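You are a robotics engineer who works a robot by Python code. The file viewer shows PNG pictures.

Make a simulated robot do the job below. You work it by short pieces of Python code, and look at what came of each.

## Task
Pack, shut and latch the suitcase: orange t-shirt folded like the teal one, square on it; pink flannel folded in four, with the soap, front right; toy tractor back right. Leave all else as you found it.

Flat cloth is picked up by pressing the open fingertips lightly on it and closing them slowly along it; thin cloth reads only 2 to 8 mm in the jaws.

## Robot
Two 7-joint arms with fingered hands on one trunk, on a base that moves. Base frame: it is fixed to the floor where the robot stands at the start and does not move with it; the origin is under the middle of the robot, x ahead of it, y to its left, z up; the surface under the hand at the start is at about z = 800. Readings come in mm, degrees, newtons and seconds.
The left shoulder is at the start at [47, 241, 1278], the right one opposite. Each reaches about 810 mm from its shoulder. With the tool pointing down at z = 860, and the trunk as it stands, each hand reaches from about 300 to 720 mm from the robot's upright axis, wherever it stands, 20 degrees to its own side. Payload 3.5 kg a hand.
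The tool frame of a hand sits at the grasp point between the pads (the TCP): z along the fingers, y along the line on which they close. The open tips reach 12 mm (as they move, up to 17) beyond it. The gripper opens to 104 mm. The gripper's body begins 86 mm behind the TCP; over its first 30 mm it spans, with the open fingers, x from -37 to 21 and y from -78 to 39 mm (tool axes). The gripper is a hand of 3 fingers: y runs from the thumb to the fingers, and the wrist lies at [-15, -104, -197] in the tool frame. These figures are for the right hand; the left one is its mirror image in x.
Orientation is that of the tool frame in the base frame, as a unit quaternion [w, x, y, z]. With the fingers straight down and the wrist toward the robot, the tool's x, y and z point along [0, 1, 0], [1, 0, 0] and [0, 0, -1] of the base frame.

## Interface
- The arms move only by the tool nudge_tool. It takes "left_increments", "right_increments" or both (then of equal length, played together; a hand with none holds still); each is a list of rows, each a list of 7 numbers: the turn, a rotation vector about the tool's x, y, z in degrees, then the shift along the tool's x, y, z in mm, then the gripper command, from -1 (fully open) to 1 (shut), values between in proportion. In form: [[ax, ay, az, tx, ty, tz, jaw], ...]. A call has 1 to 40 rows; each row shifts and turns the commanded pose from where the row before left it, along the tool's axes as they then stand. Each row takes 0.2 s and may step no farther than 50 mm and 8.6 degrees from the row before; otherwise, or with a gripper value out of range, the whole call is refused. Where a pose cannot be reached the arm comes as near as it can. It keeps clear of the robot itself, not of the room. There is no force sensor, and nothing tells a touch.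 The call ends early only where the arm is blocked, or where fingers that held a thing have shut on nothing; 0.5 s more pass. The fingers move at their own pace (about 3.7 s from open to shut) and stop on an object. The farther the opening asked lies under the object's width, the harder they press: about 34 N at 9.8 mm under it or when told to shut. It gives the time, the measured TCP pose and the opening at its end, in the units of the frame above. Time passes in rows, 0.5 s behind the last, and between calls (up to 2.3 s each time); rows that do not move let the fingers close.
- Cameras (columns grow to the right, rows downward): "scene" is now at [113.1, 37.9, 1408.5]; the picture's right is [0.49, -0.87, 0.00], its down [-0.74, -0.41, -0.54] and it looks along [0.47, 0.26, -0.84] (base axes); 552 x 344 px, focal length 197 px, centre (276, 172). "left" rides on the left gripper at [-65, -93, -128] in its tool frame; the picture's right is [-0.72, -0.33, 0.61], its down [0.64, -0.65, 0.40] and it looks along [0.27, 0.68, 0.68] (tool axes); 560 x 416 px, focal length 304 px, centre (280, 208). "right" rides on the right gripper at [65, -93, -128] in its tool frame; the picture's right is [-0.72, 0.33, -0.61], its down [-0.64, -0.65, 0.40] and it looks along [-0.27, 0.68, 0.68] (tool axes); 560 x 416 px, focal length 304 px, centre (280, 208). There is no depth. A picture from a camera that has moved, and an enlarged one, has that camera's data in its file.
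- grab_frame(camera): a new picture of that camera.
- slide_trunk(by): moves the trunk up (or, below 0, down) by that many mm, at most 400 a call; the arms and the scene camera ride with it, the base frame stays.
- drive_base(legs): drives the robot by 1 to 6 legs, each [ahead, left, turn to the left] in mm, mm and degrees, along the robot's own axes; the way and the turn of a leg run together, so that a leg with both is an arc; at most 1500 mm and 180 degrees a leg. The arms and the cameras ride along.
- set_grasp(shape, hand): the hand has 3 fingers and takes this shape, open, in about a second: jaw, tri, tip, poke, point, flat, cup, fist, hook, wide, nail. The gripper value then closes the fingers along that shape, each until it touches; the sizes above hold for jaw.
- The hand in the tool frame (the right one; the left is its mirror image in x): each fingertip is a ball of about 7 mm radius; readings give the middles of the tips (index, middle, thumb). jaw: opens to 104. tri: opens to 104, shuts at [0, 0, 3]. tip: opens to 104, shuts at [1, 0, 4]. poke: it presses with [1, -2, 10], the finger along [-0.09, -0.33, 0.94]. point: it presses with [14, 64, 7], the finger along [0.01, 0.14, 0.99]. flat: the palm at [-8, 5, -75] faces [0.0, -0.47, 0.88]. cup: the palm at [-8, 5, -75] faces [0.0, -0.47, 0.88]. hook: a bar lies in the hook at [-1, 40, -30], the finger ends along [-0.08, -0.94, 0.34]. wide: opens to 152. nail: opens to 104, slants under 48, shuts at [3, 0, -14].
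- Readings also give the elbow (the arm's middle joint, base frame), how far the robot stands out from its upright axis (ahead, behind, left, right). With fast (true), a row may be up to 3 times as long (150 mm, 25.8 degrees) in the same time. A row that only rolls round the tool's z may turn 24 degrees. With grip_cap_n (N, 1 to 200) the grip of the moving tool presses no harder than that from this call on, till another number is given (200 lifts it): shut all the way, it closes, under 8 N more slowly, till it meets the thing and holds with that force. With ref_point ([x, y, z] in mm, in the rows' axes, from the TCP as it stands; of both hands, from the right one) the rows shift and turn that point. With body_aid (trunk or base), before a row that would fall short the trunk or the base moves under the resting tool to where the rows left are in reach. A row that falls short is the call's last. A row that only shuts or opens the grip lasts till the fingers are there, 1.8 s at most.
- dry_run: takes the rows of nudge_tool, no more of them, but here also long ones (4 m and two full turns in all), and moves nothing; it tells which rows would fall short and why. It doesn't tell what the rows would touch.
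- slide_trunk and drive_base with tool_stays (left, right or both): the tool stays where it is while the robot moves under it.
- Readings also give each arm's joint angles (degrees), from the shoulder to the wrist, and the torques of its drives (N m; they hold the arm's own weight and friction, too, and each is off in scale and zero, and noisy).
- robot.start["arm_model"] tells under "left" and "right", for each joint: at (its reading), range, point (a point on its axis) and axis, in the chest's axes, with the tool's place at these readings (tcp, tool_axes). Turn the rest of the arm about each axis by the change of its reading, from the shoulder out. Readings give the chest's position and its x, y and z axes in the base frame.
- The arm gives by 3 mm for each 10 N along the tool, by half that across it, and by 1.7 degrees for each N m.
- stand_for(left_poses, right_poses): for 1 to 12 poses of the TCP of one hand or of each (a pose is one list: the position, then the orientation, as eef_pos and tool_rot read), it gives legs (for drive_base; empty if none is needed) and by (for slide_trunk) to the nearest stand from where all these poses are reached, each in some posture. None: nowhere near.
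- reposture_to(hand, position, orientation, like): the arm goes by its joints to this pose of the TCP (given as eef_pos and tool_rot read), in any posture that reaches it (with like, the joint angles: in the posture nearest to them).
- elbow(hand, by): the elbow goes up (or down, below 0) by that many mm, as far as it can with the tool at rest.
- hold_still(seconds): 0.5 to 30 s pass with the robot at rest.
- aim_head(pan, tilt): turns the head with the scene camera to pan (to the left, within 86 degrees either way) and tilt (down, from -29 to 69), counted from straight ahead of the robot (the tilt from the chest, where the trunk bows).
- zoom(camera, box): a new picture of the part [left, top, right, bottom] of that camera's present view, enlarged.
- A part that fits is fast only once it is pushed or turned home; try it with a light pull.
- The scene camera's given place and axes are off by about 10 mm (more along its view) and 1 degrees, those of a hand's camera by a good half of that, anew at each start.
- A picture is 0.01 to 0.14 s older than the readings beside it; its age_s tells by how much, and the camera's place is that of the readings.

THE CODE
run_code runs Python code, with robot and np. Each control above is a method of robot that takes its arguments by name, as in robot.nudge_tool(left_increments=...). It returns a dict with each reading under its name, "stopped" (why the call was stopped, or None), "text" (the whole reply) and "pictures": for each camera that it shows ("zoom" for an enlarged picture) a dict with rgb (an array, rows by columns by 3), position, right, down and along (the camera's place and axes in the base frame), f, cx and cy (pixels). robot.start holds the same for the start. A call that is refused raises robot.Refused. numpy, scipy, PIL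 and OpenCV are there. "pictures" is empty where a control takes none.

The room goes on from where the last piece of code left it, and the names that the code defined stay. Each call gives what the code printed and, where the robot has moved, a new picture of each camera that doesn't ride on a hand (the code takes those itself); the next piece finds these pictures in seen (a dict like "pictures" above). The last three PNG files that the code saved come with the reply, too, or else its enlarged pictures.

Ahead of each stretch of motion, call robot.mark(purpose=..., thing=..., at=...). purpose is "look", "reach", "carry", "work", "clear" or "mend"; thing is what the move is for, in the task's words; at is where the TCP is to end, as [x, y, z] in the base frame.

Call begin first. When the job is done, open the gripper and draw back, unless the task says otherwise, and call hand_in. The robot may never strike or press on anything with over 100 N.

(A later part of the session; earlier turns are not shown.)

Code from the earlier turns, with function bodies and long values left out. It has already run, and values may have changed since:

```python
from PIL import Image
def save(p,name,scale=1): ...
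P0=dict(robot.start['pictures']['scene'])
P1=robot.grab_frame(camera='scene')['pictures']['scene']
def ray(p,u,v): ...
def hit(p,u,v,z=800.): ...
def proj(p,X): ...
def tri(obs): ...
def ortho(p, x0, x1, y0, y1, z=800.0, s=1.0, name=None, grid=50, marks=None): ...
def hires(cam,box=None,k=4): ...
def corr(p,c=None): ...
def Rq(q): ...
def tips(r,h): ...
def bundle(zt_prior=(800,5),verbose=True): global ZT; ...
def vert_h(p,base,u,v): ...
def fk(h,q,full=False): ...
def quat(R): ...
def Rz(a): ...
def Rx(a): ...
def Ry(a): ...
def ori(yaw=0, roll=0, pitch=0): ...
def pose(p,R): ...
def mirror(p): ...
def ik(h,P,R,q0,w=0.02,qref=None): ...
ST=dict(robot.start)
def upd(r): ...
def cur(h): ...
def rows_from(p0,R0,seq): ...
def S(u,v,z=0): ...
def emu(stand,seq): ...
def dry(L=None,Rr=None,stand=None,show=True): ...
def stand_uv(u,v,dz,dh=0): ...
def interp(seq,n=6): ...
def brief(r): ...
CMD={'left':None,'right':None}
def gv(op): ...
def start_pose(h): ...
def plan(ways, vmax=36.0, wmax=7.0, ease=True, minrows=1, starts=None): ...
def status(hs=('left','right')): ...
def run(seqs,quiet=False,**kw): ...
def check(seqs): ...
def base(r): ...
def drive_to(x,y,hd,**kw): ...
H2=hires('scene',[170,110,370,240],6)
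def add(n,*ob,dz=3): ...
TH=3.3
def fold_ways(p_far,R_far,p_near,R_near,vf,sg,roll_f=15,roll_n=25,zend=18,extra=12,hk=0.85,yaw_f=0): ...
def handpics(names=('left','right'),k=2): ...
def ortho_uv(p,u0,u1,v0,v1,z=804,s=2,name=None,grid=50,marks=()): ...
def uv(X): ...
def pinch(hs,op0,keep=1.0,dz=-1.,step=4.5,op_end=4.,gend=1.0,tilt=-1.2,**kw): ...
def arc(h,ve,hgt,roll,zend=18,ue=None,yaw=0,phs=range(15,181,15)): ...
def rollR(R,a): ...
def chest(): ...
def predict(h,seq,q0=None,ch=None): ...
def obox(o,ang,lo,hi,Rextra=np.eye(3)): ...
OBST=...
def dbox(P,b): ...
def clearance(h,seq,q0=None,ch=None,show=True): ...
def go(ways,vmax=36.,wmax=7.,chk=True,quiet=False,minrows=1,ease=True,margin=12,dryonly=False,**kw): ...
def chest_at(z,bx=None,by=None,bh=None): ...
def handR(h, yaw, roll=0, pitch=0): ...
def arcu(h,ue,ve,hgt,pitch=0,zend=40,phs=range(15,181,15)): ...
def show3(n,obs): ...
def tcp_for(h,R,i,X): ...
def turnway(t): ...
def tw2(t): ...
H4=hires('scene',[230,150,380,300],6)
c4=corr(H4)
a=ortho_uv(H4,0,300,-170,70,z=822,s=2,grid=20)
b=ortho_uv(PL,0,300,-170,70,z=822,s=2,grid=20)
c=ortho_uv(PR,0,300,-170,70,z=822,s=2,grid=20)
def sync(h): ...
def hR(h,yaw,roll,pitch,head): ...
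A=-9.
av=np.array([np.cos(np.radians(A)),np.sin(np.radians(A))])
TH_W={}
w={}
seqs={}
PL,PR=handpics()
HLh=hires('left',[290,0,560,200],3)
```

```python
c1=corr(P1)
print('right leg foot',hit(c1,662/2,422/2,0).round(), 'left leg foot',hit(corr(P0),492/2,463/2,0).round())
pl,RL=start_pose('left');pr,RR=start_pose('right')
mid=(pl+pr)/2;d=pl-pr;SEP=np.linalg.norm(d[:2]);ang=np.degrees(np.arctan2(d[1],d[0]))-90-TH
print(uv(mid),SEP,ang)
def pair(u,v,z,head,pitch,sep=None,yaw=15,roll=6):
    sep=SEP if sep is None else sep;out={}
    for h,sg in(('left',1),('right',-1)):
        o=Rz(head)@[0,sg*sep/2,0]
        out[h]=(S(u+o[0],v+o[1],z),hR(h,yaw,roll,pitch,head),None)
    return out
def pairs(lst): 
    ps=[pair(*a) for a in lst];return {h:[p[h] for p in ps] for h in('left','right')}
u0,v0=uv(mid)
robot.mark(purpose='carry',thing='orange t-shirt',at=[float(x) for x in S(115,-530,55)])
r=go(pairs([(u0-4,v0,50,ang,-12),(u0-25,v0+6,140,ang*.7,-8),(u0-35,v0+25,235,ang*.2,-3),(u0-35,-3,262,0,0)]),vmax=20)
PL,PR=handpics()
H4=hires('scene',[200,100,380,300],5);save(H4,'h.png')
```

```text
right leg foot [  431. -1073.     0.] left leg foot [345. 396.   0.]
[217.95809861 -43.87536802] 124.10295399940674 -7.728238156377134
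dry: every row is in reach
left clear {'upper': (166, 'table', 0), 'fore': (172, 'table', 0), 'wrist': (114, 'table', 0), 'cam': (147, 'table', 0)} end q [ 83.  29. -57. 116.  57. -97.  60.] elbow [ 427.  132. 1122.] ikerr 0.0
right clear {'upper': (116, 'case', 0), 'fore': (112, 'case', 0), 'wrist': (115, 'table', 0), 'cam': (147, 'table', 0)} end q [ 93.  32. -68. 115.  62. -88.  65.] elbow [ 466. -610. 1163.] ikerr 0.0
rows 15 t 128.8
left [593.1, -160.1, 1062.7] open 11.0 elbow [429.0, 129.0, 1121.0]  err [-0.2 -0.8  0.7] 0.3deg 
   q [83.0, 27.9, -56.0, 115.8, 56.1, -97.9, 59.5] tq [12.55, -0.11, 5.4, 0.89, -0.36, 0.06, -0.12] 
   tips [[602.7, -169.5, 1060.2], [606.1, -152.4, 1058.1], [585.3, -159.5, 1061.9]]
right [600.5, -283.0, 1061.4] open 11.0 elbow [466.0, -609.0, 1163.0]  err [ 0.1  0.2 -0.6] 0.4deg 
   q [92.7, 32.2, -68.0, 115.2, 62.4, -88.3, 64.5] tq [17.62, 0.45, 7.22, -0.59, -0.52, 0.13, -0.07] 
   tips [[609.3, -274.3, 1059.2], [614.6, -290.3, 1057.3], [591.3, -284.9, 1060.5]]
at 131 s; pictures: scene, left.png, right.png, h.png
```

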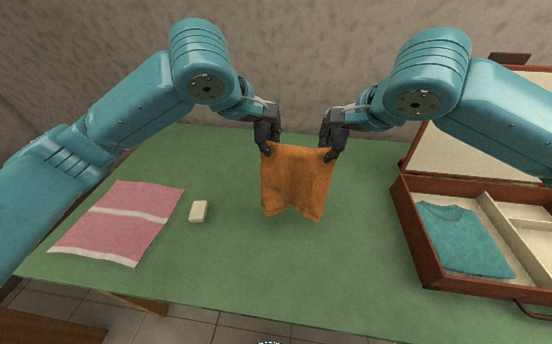

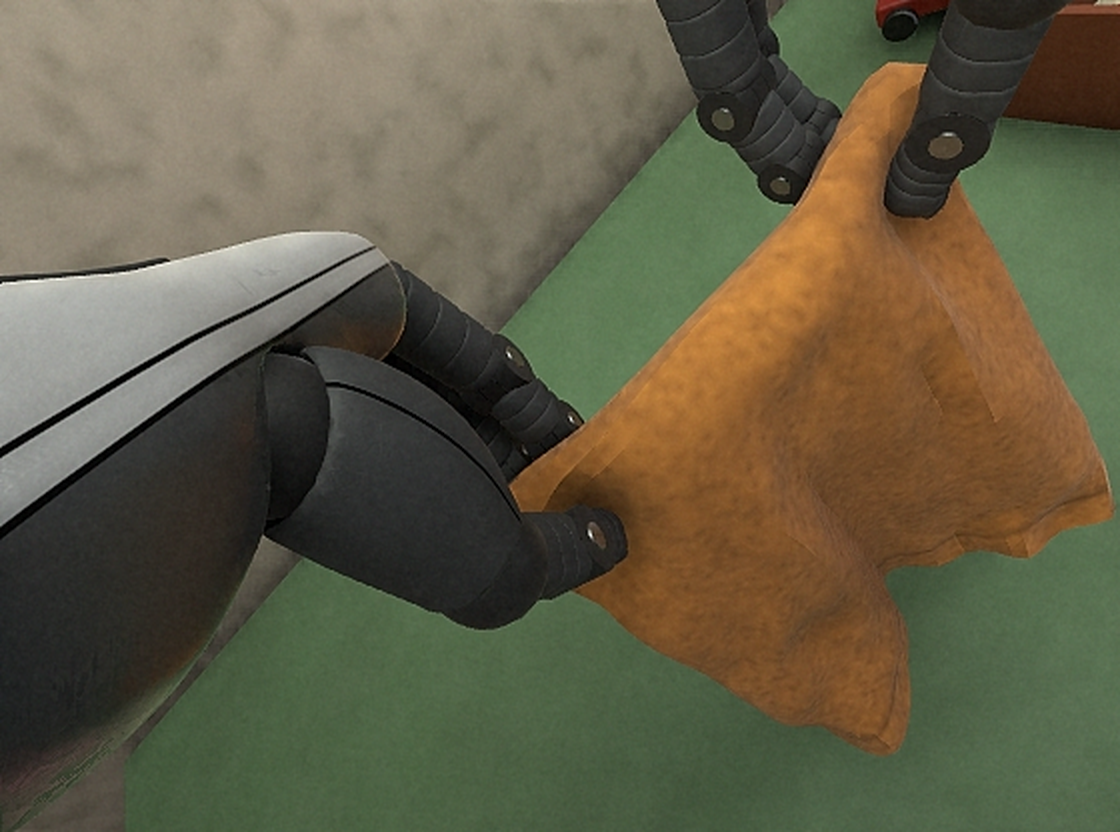

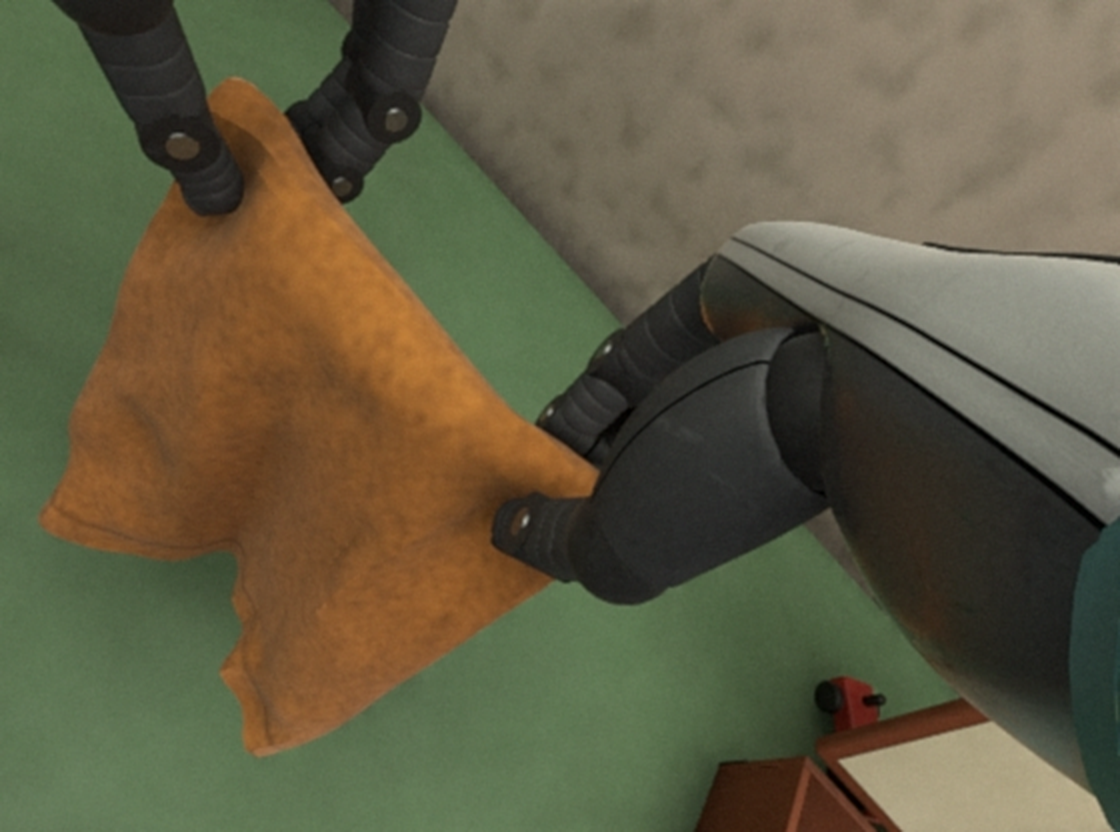

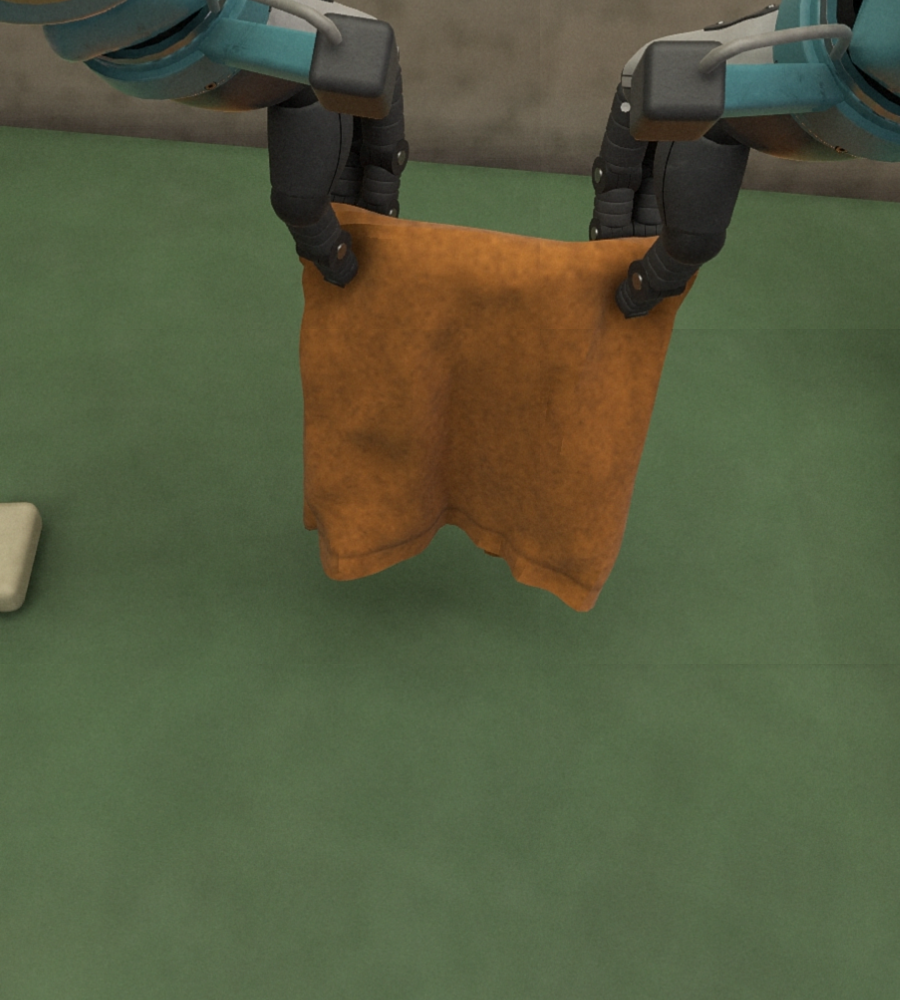

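```python
show3('hemL',[(PL,886/2,752/2),(PR,41/2,518/2),(H4,338,580)])
show3('hemR',[(PL,1111/2,515/2),(PR,256/2,755/2),(H4,587,611)])
show3('mid',[(PL,885/2,572/2),(PR,232/2,548/2),(H4,448,524)])
show3('topL',[(PR,235/2,78/2),(H4,336,204)])
# thumb outline of right hand in its tool frame, from the scene view
pr,RR=cur('right');pl,RL=cur('left')
def tool_plane(P,h,u,v,x=0):
    p,R=cur(h);c=corr(P);d=R.T@ray(c,u,v);o=R.T@(c['position']-p);return o+d*(x-o[0])/d[0]
HLh=hires('left',[290,0,560,200],3)
for n,(u,v) in dict(t_tip=(945,205),t_joint=(990,150),t_up=(1040,50),t_knuckle=(1065,10),f_j2=(700,125),f_up=(660,0),f_j3=(762,190)).items():
    print(n,tool_plane(PL,'right',u/2,v/2,0 if n[0]=='t' else 8).round())
TR2=hires('right',[380,320,480,400],5);save(TR2,'a.png')
```

```text
hemL [121.4  57.4] z 899.2 [array([ 1.7, -0.5]), array([1.2, 0.7]), array([-3.9, -1.4])]
hemR [119.9 -69. ] z 899.4 [array([-0. , -2.7]), array([-0.4,  0.4]), array([-3.5,  1.5])]
mid [163.8   2.9] z 900.4 [array([-0.6,  1.2]), array([0.2, 1.7]), array([-0.1, -2.1])]
topL [177.2  61. ] z 1093.5 [array([ 0., -0.]), array([0., 0.])]
t_tip [  0. -15.   9.]
t_joint [  0. -25.  -8.]
t_up [  0. -34. -31.]
t_knuckle [  0. -38. -38.]
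f_j2 [  8.  44. -27.]
f_up [  8.  41. -62.]
f_j3 [ 8. 31. -3.]
at 135 s; pictures: a.png
```

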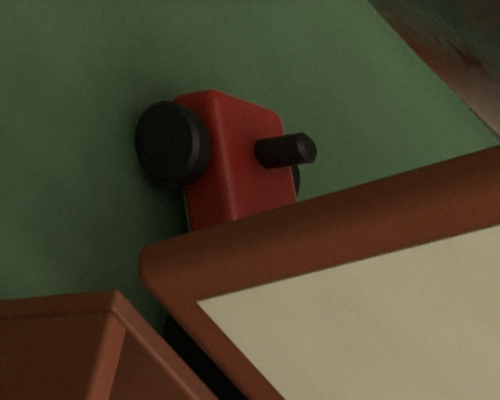

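```python
OBST['table2']=obox([380,-1110,0],2.9,[0,-1400,700],[700,0,860])
print(uv([628,-690,0]))
robot.mark(purpose='carry',thing='orange t-shirt',at=[float(x) for x in S(200,-472,317)])
r=go(pairs([(190,-3,317,0,5)]),vmax=20,quiet=True)
st=stand_uv(-312,-470,0)
drive_to(st[0],st[1],TH-0.2)
status()
PL,PR=handpics()
H5=hires('scene',[170,90,440,320],4);save(H5,'h.png')
```

```text
[ 187.09661952 -472.75394759]
dry: every row is in reach
left clear {'upper': (260, 'table', 0), 'fore': (266, 'table', 0), 'wrist': (352, 'table', 0), 'cam': (371, 'table', 0)} end q [  89.   27.  -53.  115.   57. -100.   59.] elbow [ 436.  124. 1150.] ikerr 0.0
right clear {'upper': (221, 'case', 0), 'fore': (227, 'case', 0), 'wrist': (303, 'lid', 0), 'cam': (371, 'table', 0)} end q [ 99.  31. -65. 114.  64. -91.  64.] elbow [ 468. -605. 1192.] ikerr 0.0
stopped None base [132.0, -723.9, 3.0] chest [184.6, -719.4, 1180.8] [0.9875, 0.0534, -0.1485] travel [-275.0, 479.0] out [550.0, 240.0, 430.0, 440.0]
left [627.3, -632.1, 1117.8] open 11.0 elbow [464.0, -349.0, 1153.0]  
   q [90.1, 26.8, -54.2, 114.5, 58.2, -100.0, 59.0] tq [11.75, 0.42, 5.62, 0.8, -0.49, 0.29, -0.09] 
   tips [[637.0, -641.5, 1116.1], [640.7, -624.4, 1114.3], [619.6, -631.5, 1116.4]]
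right [635.0, -754.8, 1116.3] open 11.0 elbow [496.0, -1078.0, 1188.0]  
   q [98.1, 31.1, -64.6, 114.3, 63.7, -90.9, 63.0] tq [18.31, 0.24, 7.07, -1.36, -0.56, 0.02, -0.01] 
   tips [[643.9, -746.1, 1115.0], [649.5, -762.0, 1113.5], [626.0, -756.5, 1114.3]]
at 140 s; pictures: scene, left.png, right.png, h.png
```

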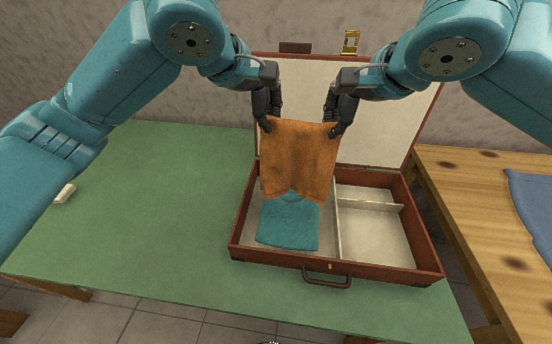

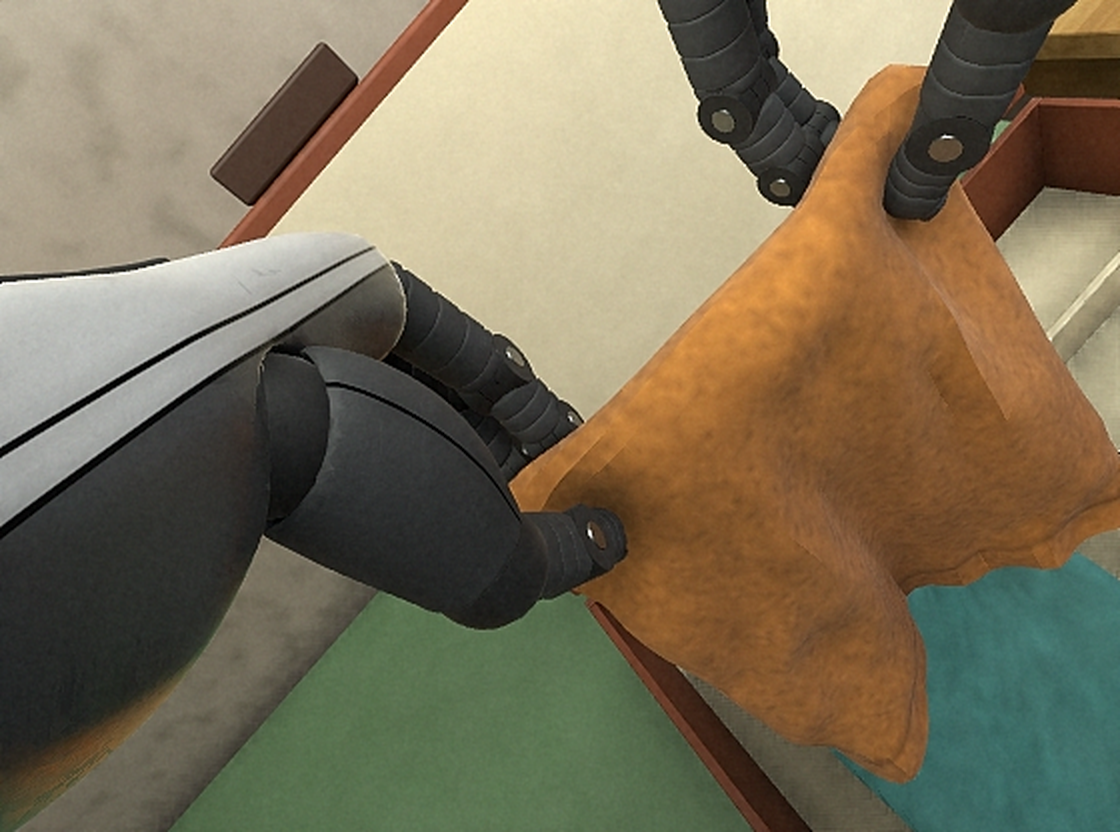

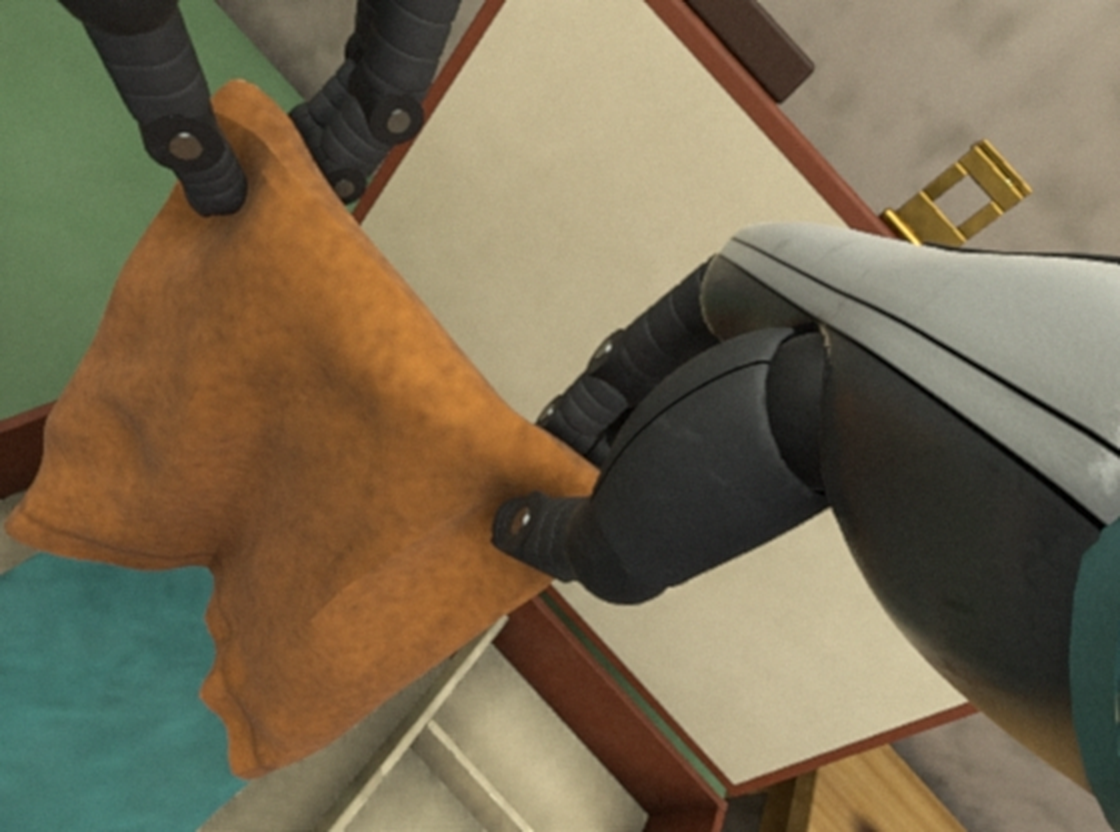

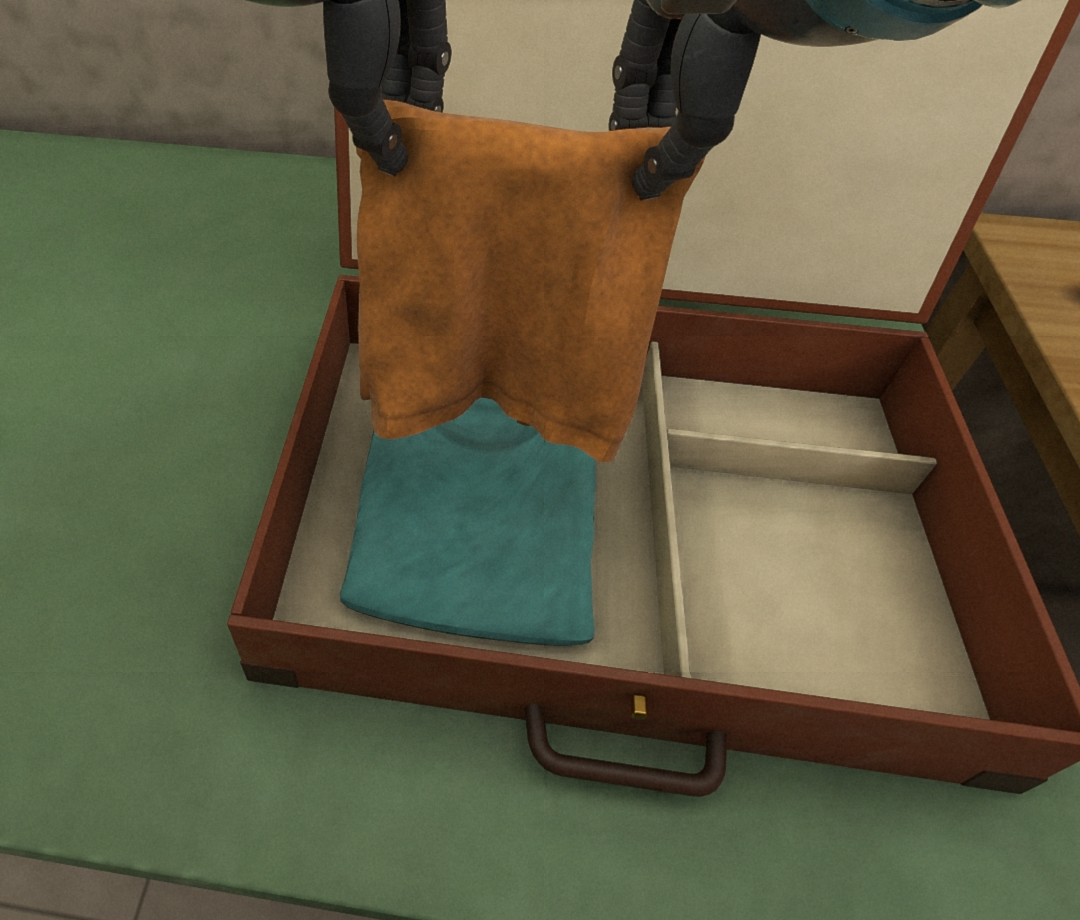

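```python
def sh(n,obs):
    X,e=tri([(corr(p),u,v) for p,u,v in obs]);print(n,X.round(1),'uv',uv(X).round(1),[x.tolist() for x in e]);return X
SC={}
SC['BL']=sh('BL',[(H2,330,327),(H5,339,277)])
SC['BR']=sh('BR',[(H2,786,62),(H5,928,335),(PL,1033/2,99/2),(PR,726/2,797/2)])
sh('floorBR',[(H2,778,142),(H5,879,398),(PL,1043/2,187/2),(PR,647/2,822/2)])
sh('divback',[(H2,624,199),(H5,655,343)])
sh('div2R',[(H2,867,147),(H5,936,459)])
sh('divT',[(H2,712,249),(H5,667,431),(PR,426/2,722/2)])
SC['stud']=sh('stud',[(H2,918,402),(H5,640,705)])
sh('tealFL',[(H2,652,558),(H5,341,602)])
sh('tealFR',[(H2,824,424),(H5,594,638)])
sh('teal neck low',[(H2,572,386),(H5,487,447)])
c5=corr(H5)
for n,(u,v,z) in dict(FLtop=(228,624,884),FLin=(243,616,884),FRin=(990,719,884),FLbot=(247,679,801),divfront=(686,676,884)).items(): print(n,uv(hit(c5,u,v,z)).round(1))
HLid=hires('scene',[240,20,390,70],6);save(HLid,'a.png')
HRh=hires('right',[330,0,540,140],4);save(HRh,'b.png')
PLid=PL;PRid=PR
ortho_uv(H5,0,360,-830,-320,z=820,s=2,grid=25,name='o0.png');
```

```text
BL [ 776.2 -545.3  885. ] uv [ 343.4 -336.8] [[0.1, 0.3], [0.0, -0.2]]
BR [  806.  -1022.7   885.2] uv [ 345.6 -815.1] [[-1.5, 1.4], [-3.3, -2.1], [-1.5, -0.6], [0.7, 4.4]]
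floorBR [  796.3 -1015.1   811.3] uv [ 336.4 -807. ] [[0.7, 0.2], [-0.6, 1.2], [0.8, -0.5], [0.3, -1.6]]
divback [ 786.  -817.9  850.7] uv [ 337.5 -609.5] [[0.1, 0.2], [0.0, -0.2]]
div2R [  705.  -1022.2   851.2] uv [ 244.8 -808.9] [[-0.4, -0.8], [-0.1, 1.0]]
divT [ 690.7 -824.7  853.7] uv [ 241.9 -610.9] [[0.6, 0.6], [-1.1, -0.7], [0.5, 0.3]]
stud [ 477.3 -803.5  869.4] uv [  30.1 -577.4] [[-0.2, -0.1], [0.0, 0.3]]
tealFL [ 524.2 -612.4  822. ] uv [  88.  -389.3] [[0.6, 0.7], [0.1, -0.9]]
tealFR [ 534.2 -783.6  815.9] uv [  88.1 -560.8] [[-1.2, -1.2], [-0.0, 1.9]]
teal neck low [ 699.3 -690.4  786.2] uv [ 258.2 -477.3] [[1.2, 1.7], [0.2, -1.9]]
FLtop [  36.7 -337.1]
FLin [  42.6 -344.4]
FRin [  44.1 -762.2]
FLbot [  36.  -335.6]
divfront [  44.1 -600.6]
at 140 s; pictures: a.png, b.png, o0.png
```

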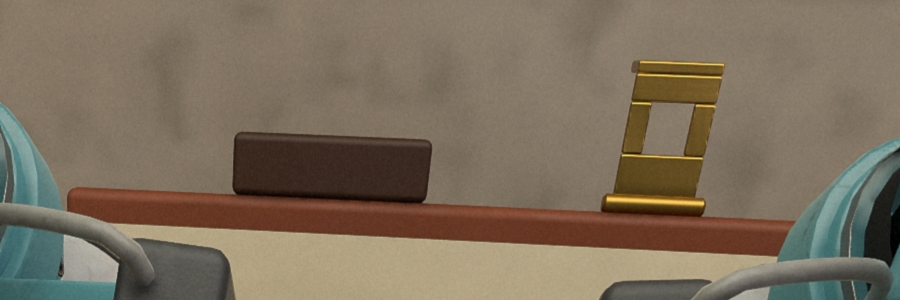

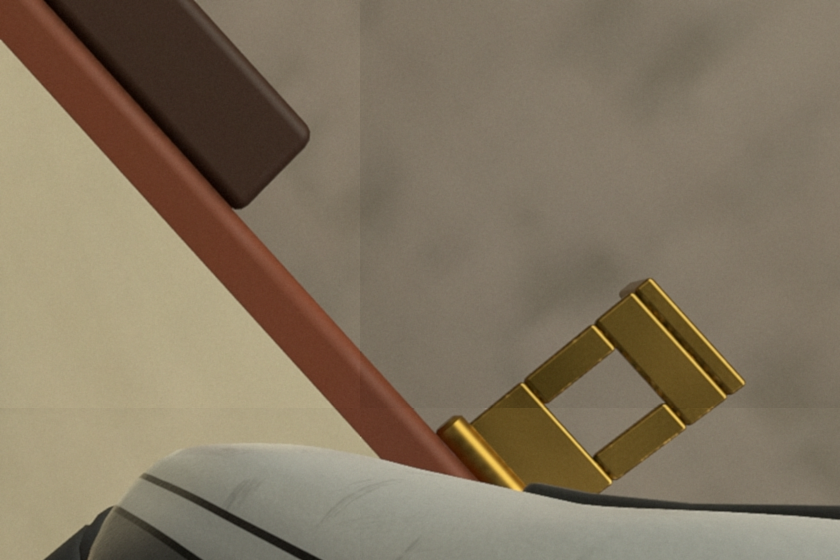

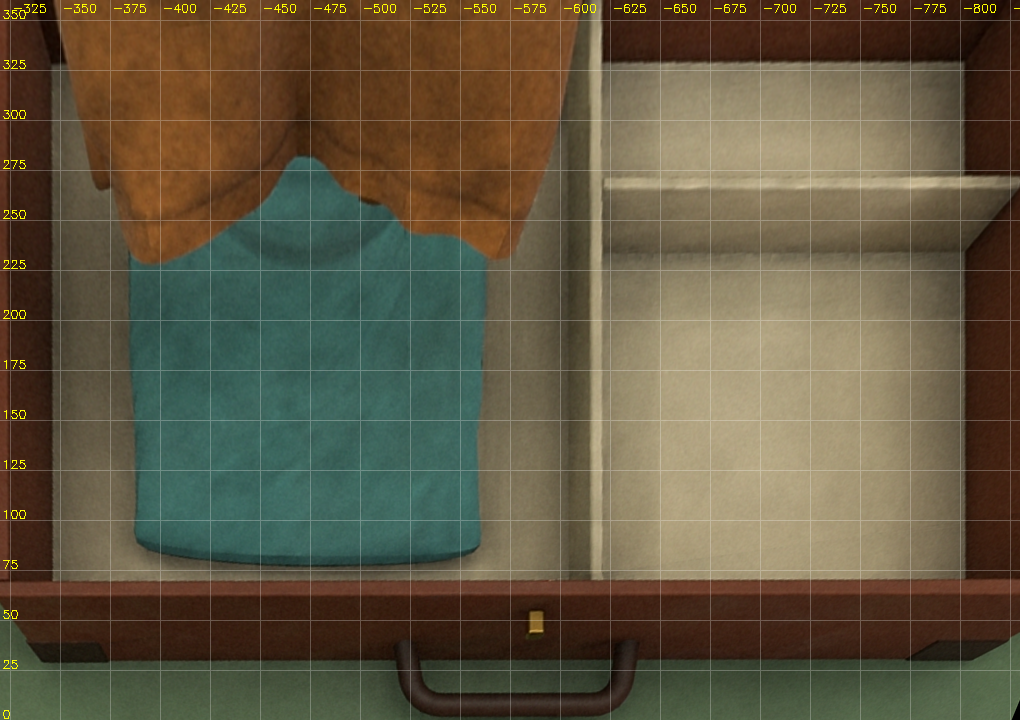

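```python
OBST['case']=obox(S(36,-337,0),TH,[0,-479,0],[309,0,85])
OBST['table2']=obox([330,-1120,0],2.9,[0,-1400,700],[750,0,860])
VC=-474
robot.mark(purpose='carry',thing='orange t-shirt',at=[float(x) for x in S(122,VC-62,53)])
full=[(225,VC,290,-0.5,25),(268,VC,235,-1,45),(255,VC,185,-1,45),(205,VC,135,-1,42),(155,VC,90,-1,30),(122,VC,55,-1,15)]
print(go(pairs(full),dryonly=True))
r=go(pairs(full[:2]),vmax=18,wmax=5)
PL,PR=handpics()
H5=hires('scene',[170,90,440,320],4);save(H5,'h.png')
```

```text
dry: every row is in reach
left clear {'upper': (130, 'table', 12), 'fore': (81, 'case', 10), 'wrist': (40, 'case', 14), 'cam': (47, 'case', 10)} end q [ 51.  38. -78. 131.   3. -78.  71.] elbow [ 360. -305.  995.] ikerr 0.0
right clear {'upper': (102, 'case', 12), 'fore': (82, 'case', 10), 'wrist': (40, 'case', 14), 'cam': (47, 'case', 10)} end q [ 62.  37. -90. 130.   4. -81.  82.] elbow [  435. -1104.  1025.] ikerr 0.0
True
dry: every row is in reach
left clear {'upper': (193, 'table', 9), 'fore': (161, 'case', 9), 'wrist': (167, 'case', 9), 'cam': (142, 'case', 9)} end q [ 69.  36. -71. 122.  -5. -68.  66.] elbow [ 413. -311. 1056.] ikerr 0.0
right clear {'upper': (156, 'case', 9), 'fore': (157, 'case', 9), 'wrist': (167, 'case', 9), 'cam': (142, 'case', 9)} end q [ 79.  35. -83. 122.  -4. -73.  76.] elbow [  475. -1095.  1095.] ikerr 0.0
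rows 10 t 143.5
left [706.0, -625.5, 1035.0] open 11.0 elbow [412.0, -312.0, 1056.0]  err [-0.4 -0.9  0. ] 0.2deg 
   q [68.6, 36.0, -71.1, 122.3, -4.8, -68.6, 66.0] tq [10.7, 1.71, 5.93, 2.29, -0.98, -0.02, -0.04] 
   tips [[714.5, -635.1, 1039.7], [718.5, -618.1, 1041.3], [701.9, -624.6, 1029.5]]
right [711.4, -749.9, 1034.6] open 11.0 elbow [474.0, -1097.0, 1095.0]  err [ 0.1 -1.3 -0.4] 0.2deg 
   q [79.3, 35.3, -83.3, 121.6, -4.2, -72.6, 76.2] tq [17.18, 0.53, 7.6, 0.51, -0.74, -0.22, -0.07] 
   tips [[720.6, -741.7, 1038.5], [724.3, -757.5, 1041.4], [706.5, -750.2, 1028.1]]
at 144 s; pictures: scene, left.png, right.png, h.png
```

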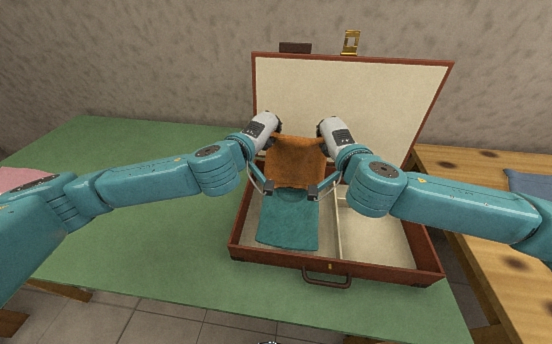

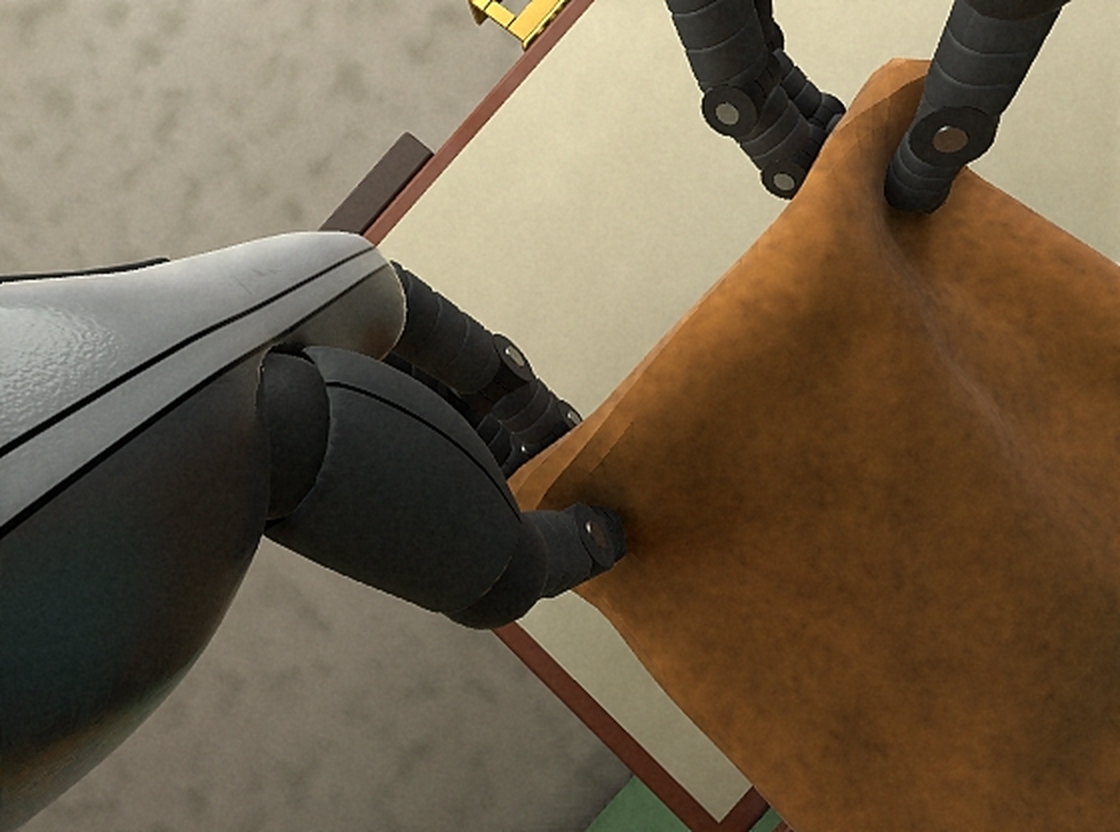

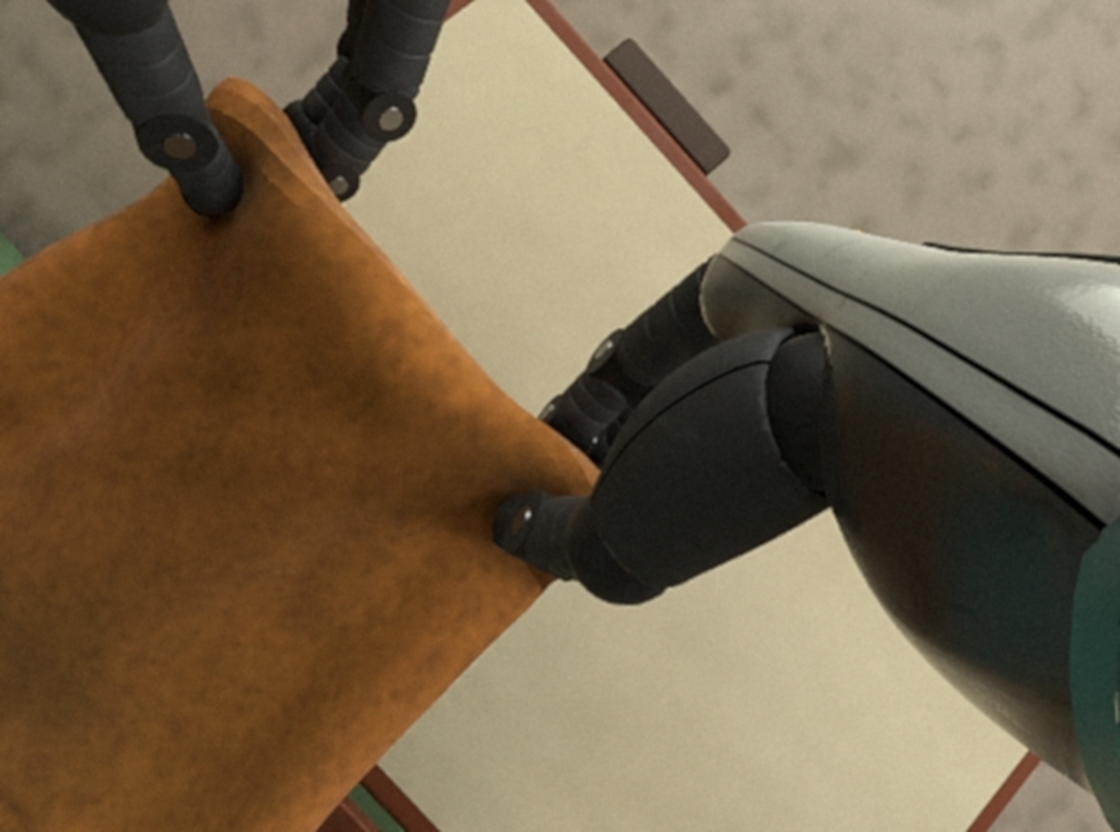

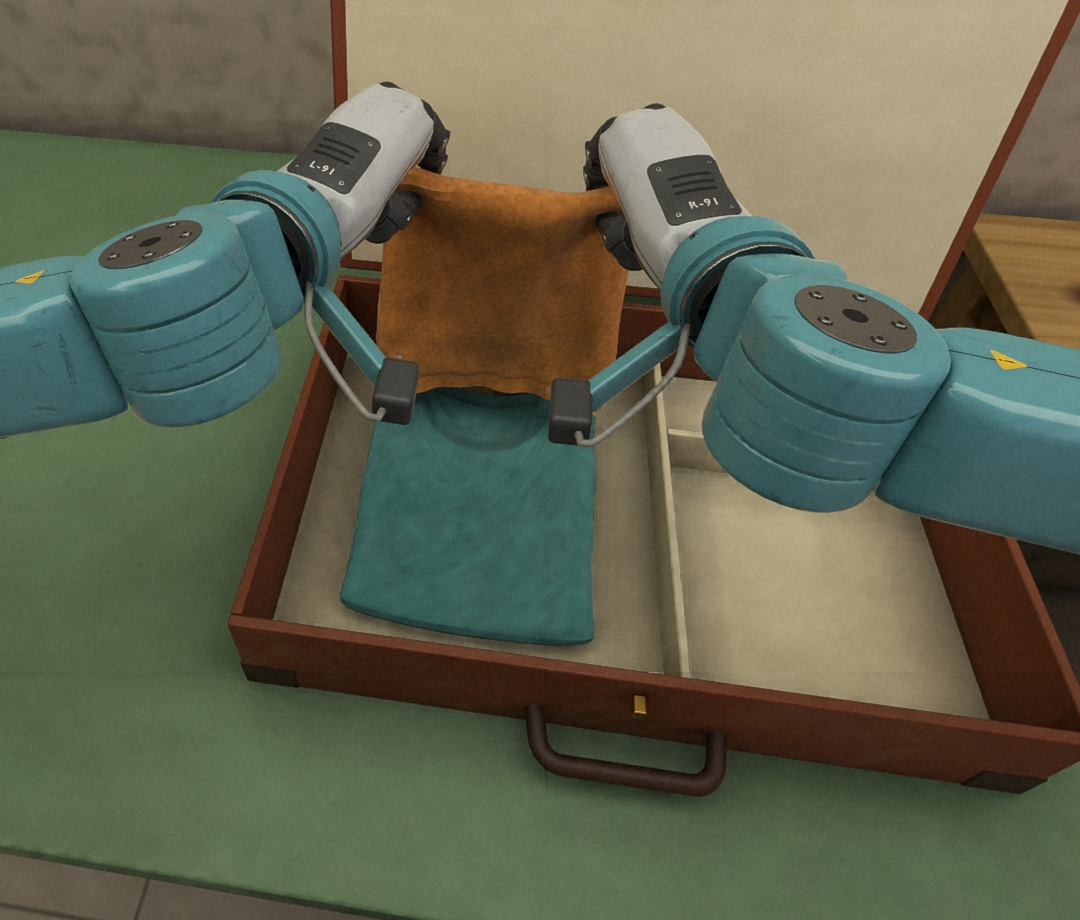

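```python
r=go(pairs([(292,VC,222,-1,45),(300,VC,206,-1,45)]),vmax=10,wmax=5)
PL,PR=handpics()
H5=hires('scene',[220,110,370,260],6);save(H5,'h.png')
```

```text
dry: every row is in reach
left clear {'upper': (184, 'table', 6), 'fore': (135, 'case', 6), 'wrist': (138, 'case', 6), 'cam': (113, 'case', 6)} end q [ 67.  35. -72. 113.  -8. -61.  68.] elbow [ 413. -319. 1047.] ikerr 0.0
right clear {'upper': (143, 'case', 6), 'fore': (138, 'case', 6), 'wrist': (138, 'case', 6), 'cam': (113, 'case', 6)} end q [ 77.  33. -84. 113.  -8. -66.  78.] elbow [  475. -1088.  1083.] ikerr 0.0
rows 7 t 145.7
left [738.2, -623.6, 1005.4] open 11.0 elbow [412.0, -321.0, 1044.0]  err [-0.1 -0.9 -0.6] 0.2deg 
   q [66.2, 34.2, -71.2, 113.2, -8.2, -60.7, 67.2] tq [11.47, 0.91, 6.12, 2.58, -0.85, -0.11, -0.06] 
   tips [[746.7, -633.2, 1010.1], [750.7, -616.2, 1011.7], [734.1, -622.7, 999.9]]
right [743.6, -747.8, 1005.7] open 11.0 elbow [475.0, -1089.0, 1085.0]  err [ 0.3 -1.1 -0.3] 0.2deg 
   q [77.5, 33.6, -84.7, 112.6, -7.7, -65.4, 78.6] tq [17.47, 0.32, 8.0, 0.47, -0.72, -0.19, -0.06] 
   tips [[752.8, -739.6, 1009.6], [756.5, -755.5, 1012.5], [738.7, -748.0, 999.2]]
at 146 s; pictures: scene, left.png, right.png, h.png
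```

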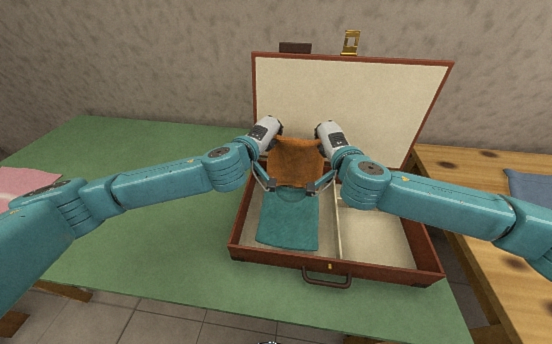

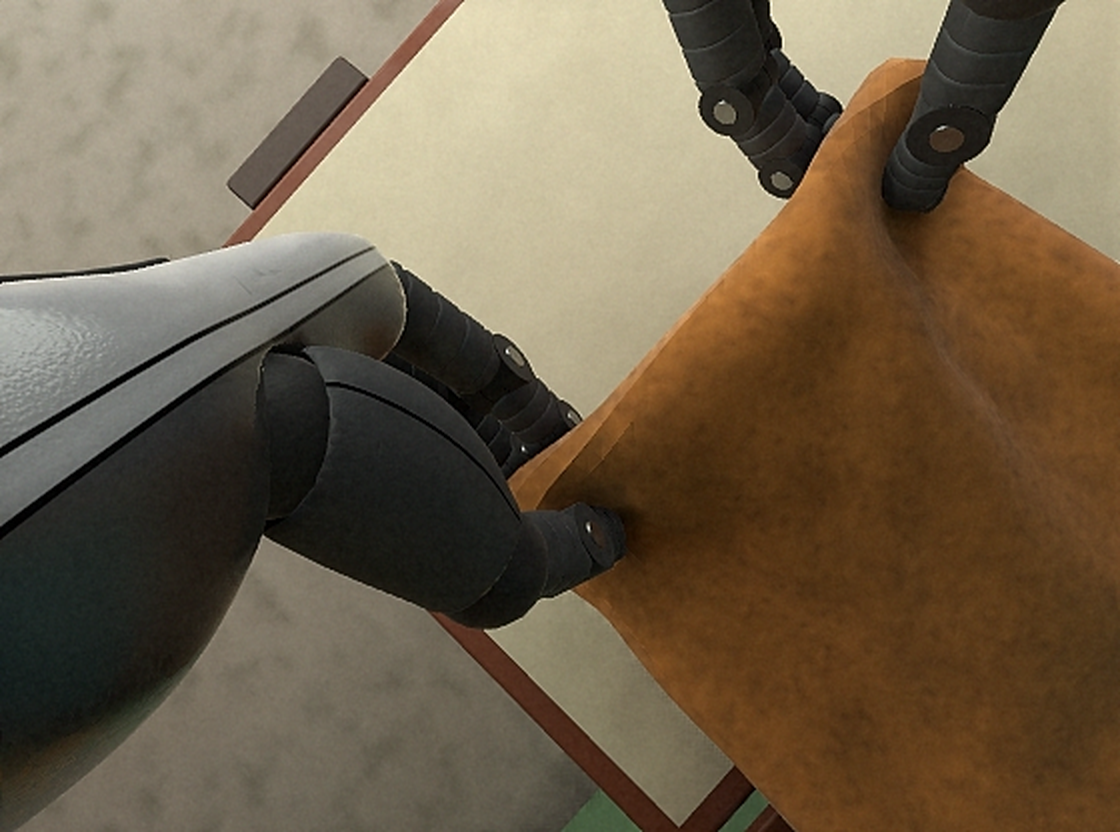

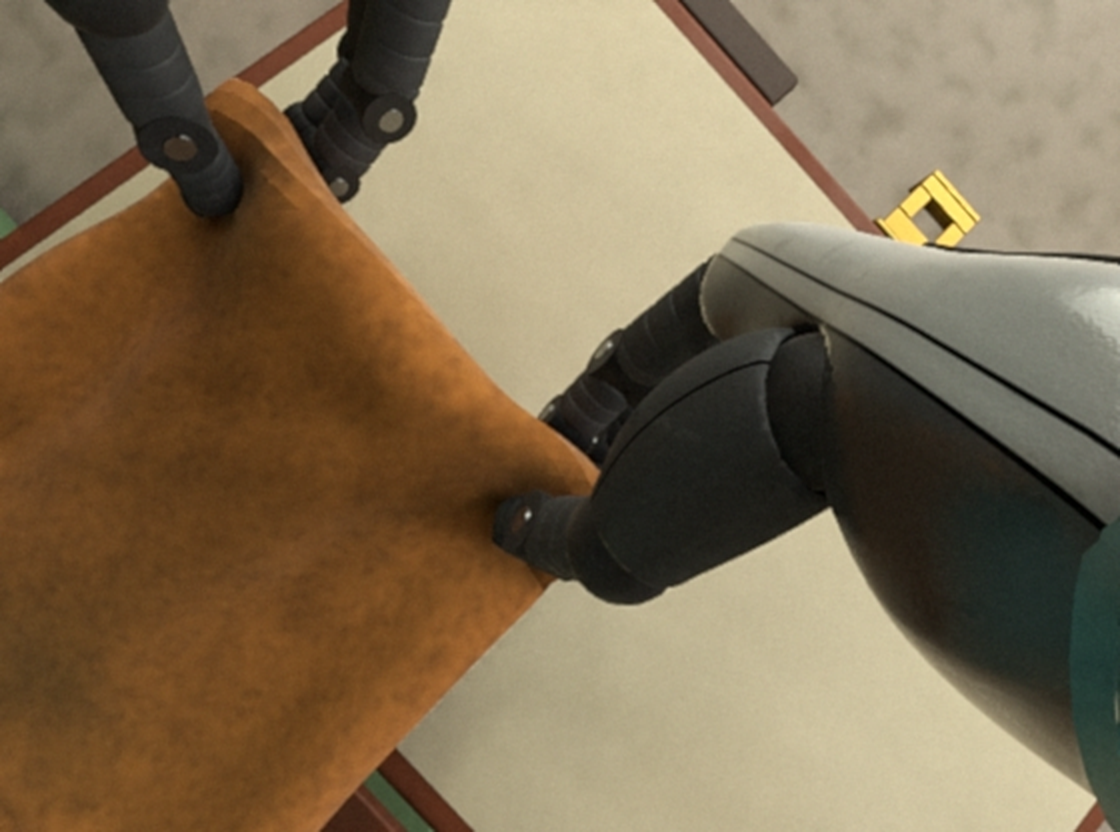

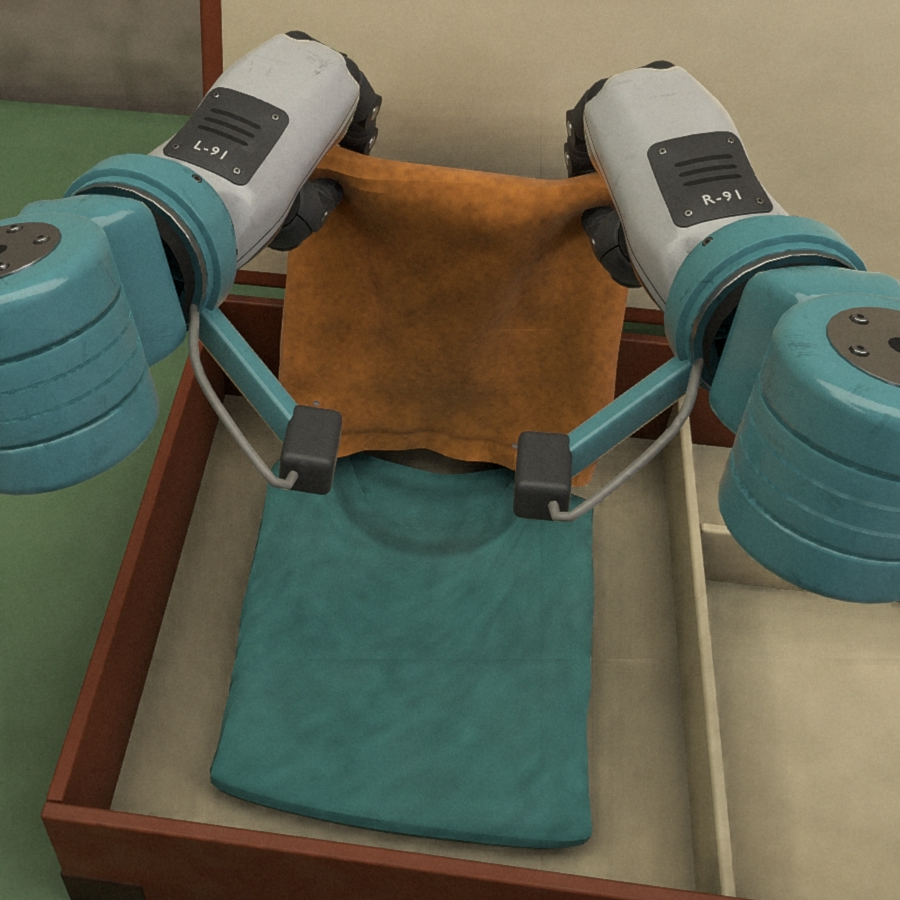

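```python
r=go(pairs([(278,VC,194,-1,45),(243,VC,183,-1,45),(203,VC,160,-1,43)]),vmax=13,wmax=5)
PL,PR=handpics()
H5=hires('scene',[220,110,370,280],6);save(H5,'h.png')
```

```text
dry: every row is in reach
left clear {'upper': (147, 'table', 9), 'fore': (102, 'case', 9), 'wrist': (96, 'case', 9), 'cam': (73, 'case', 9)} end q [ 55.  38. -76. 130. -19. -72.  70.] elbow [ 373. -305. 1010.] ikerr 0.0
right clear {'upper': (117, 'case', 9), 'fore': (103, 'case', 9), 'wrist': (96, 'case', 9), 'cam': (73, 'case', 9)} end q [ 69.  36. -90. 129. -18. -80.  81.] elbow [  451. -1102.  1047.] ikerr 0.0
rows 10 t 148.6
left [641.3, -629.3, 960.4] open 11.0 elbow [374.0, -305.0, 1011.0]  err [-0.2 -1.   0.4] 0.4deg 
   q [55.8, 38.2, -76.4, 129.6, -19.6, -72.2, 70.7] tq [8.63, 1.12, 5.03, 3.13, -0.95, -0.09, -0.09] 
   tips [[649.9, -638.9, 964.8], [654.0, -621.9, 966.2], [637.1, -628.4, 955.0]]
right [646.1, -753.4, 959.7] open 11.0 elbow [448.0, -1103.0, 1045.0]  err [-0.3 -1.1 -0.3] 0.4deg 
   q [67.6, 36.4, -89.4, 128.9, -18.7, -79.1, 80.1] tq [14.37, 1.0, 6.33, 1.62, -0.8, -0.33, -0.05] 
   tips [[655.4, -745.2, 963.3], [659.2, -761.0, 966.2], [641.1, -753.7, 953.3]]
at 149 s; pictures: scene, left.png, right.png, h.png
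```

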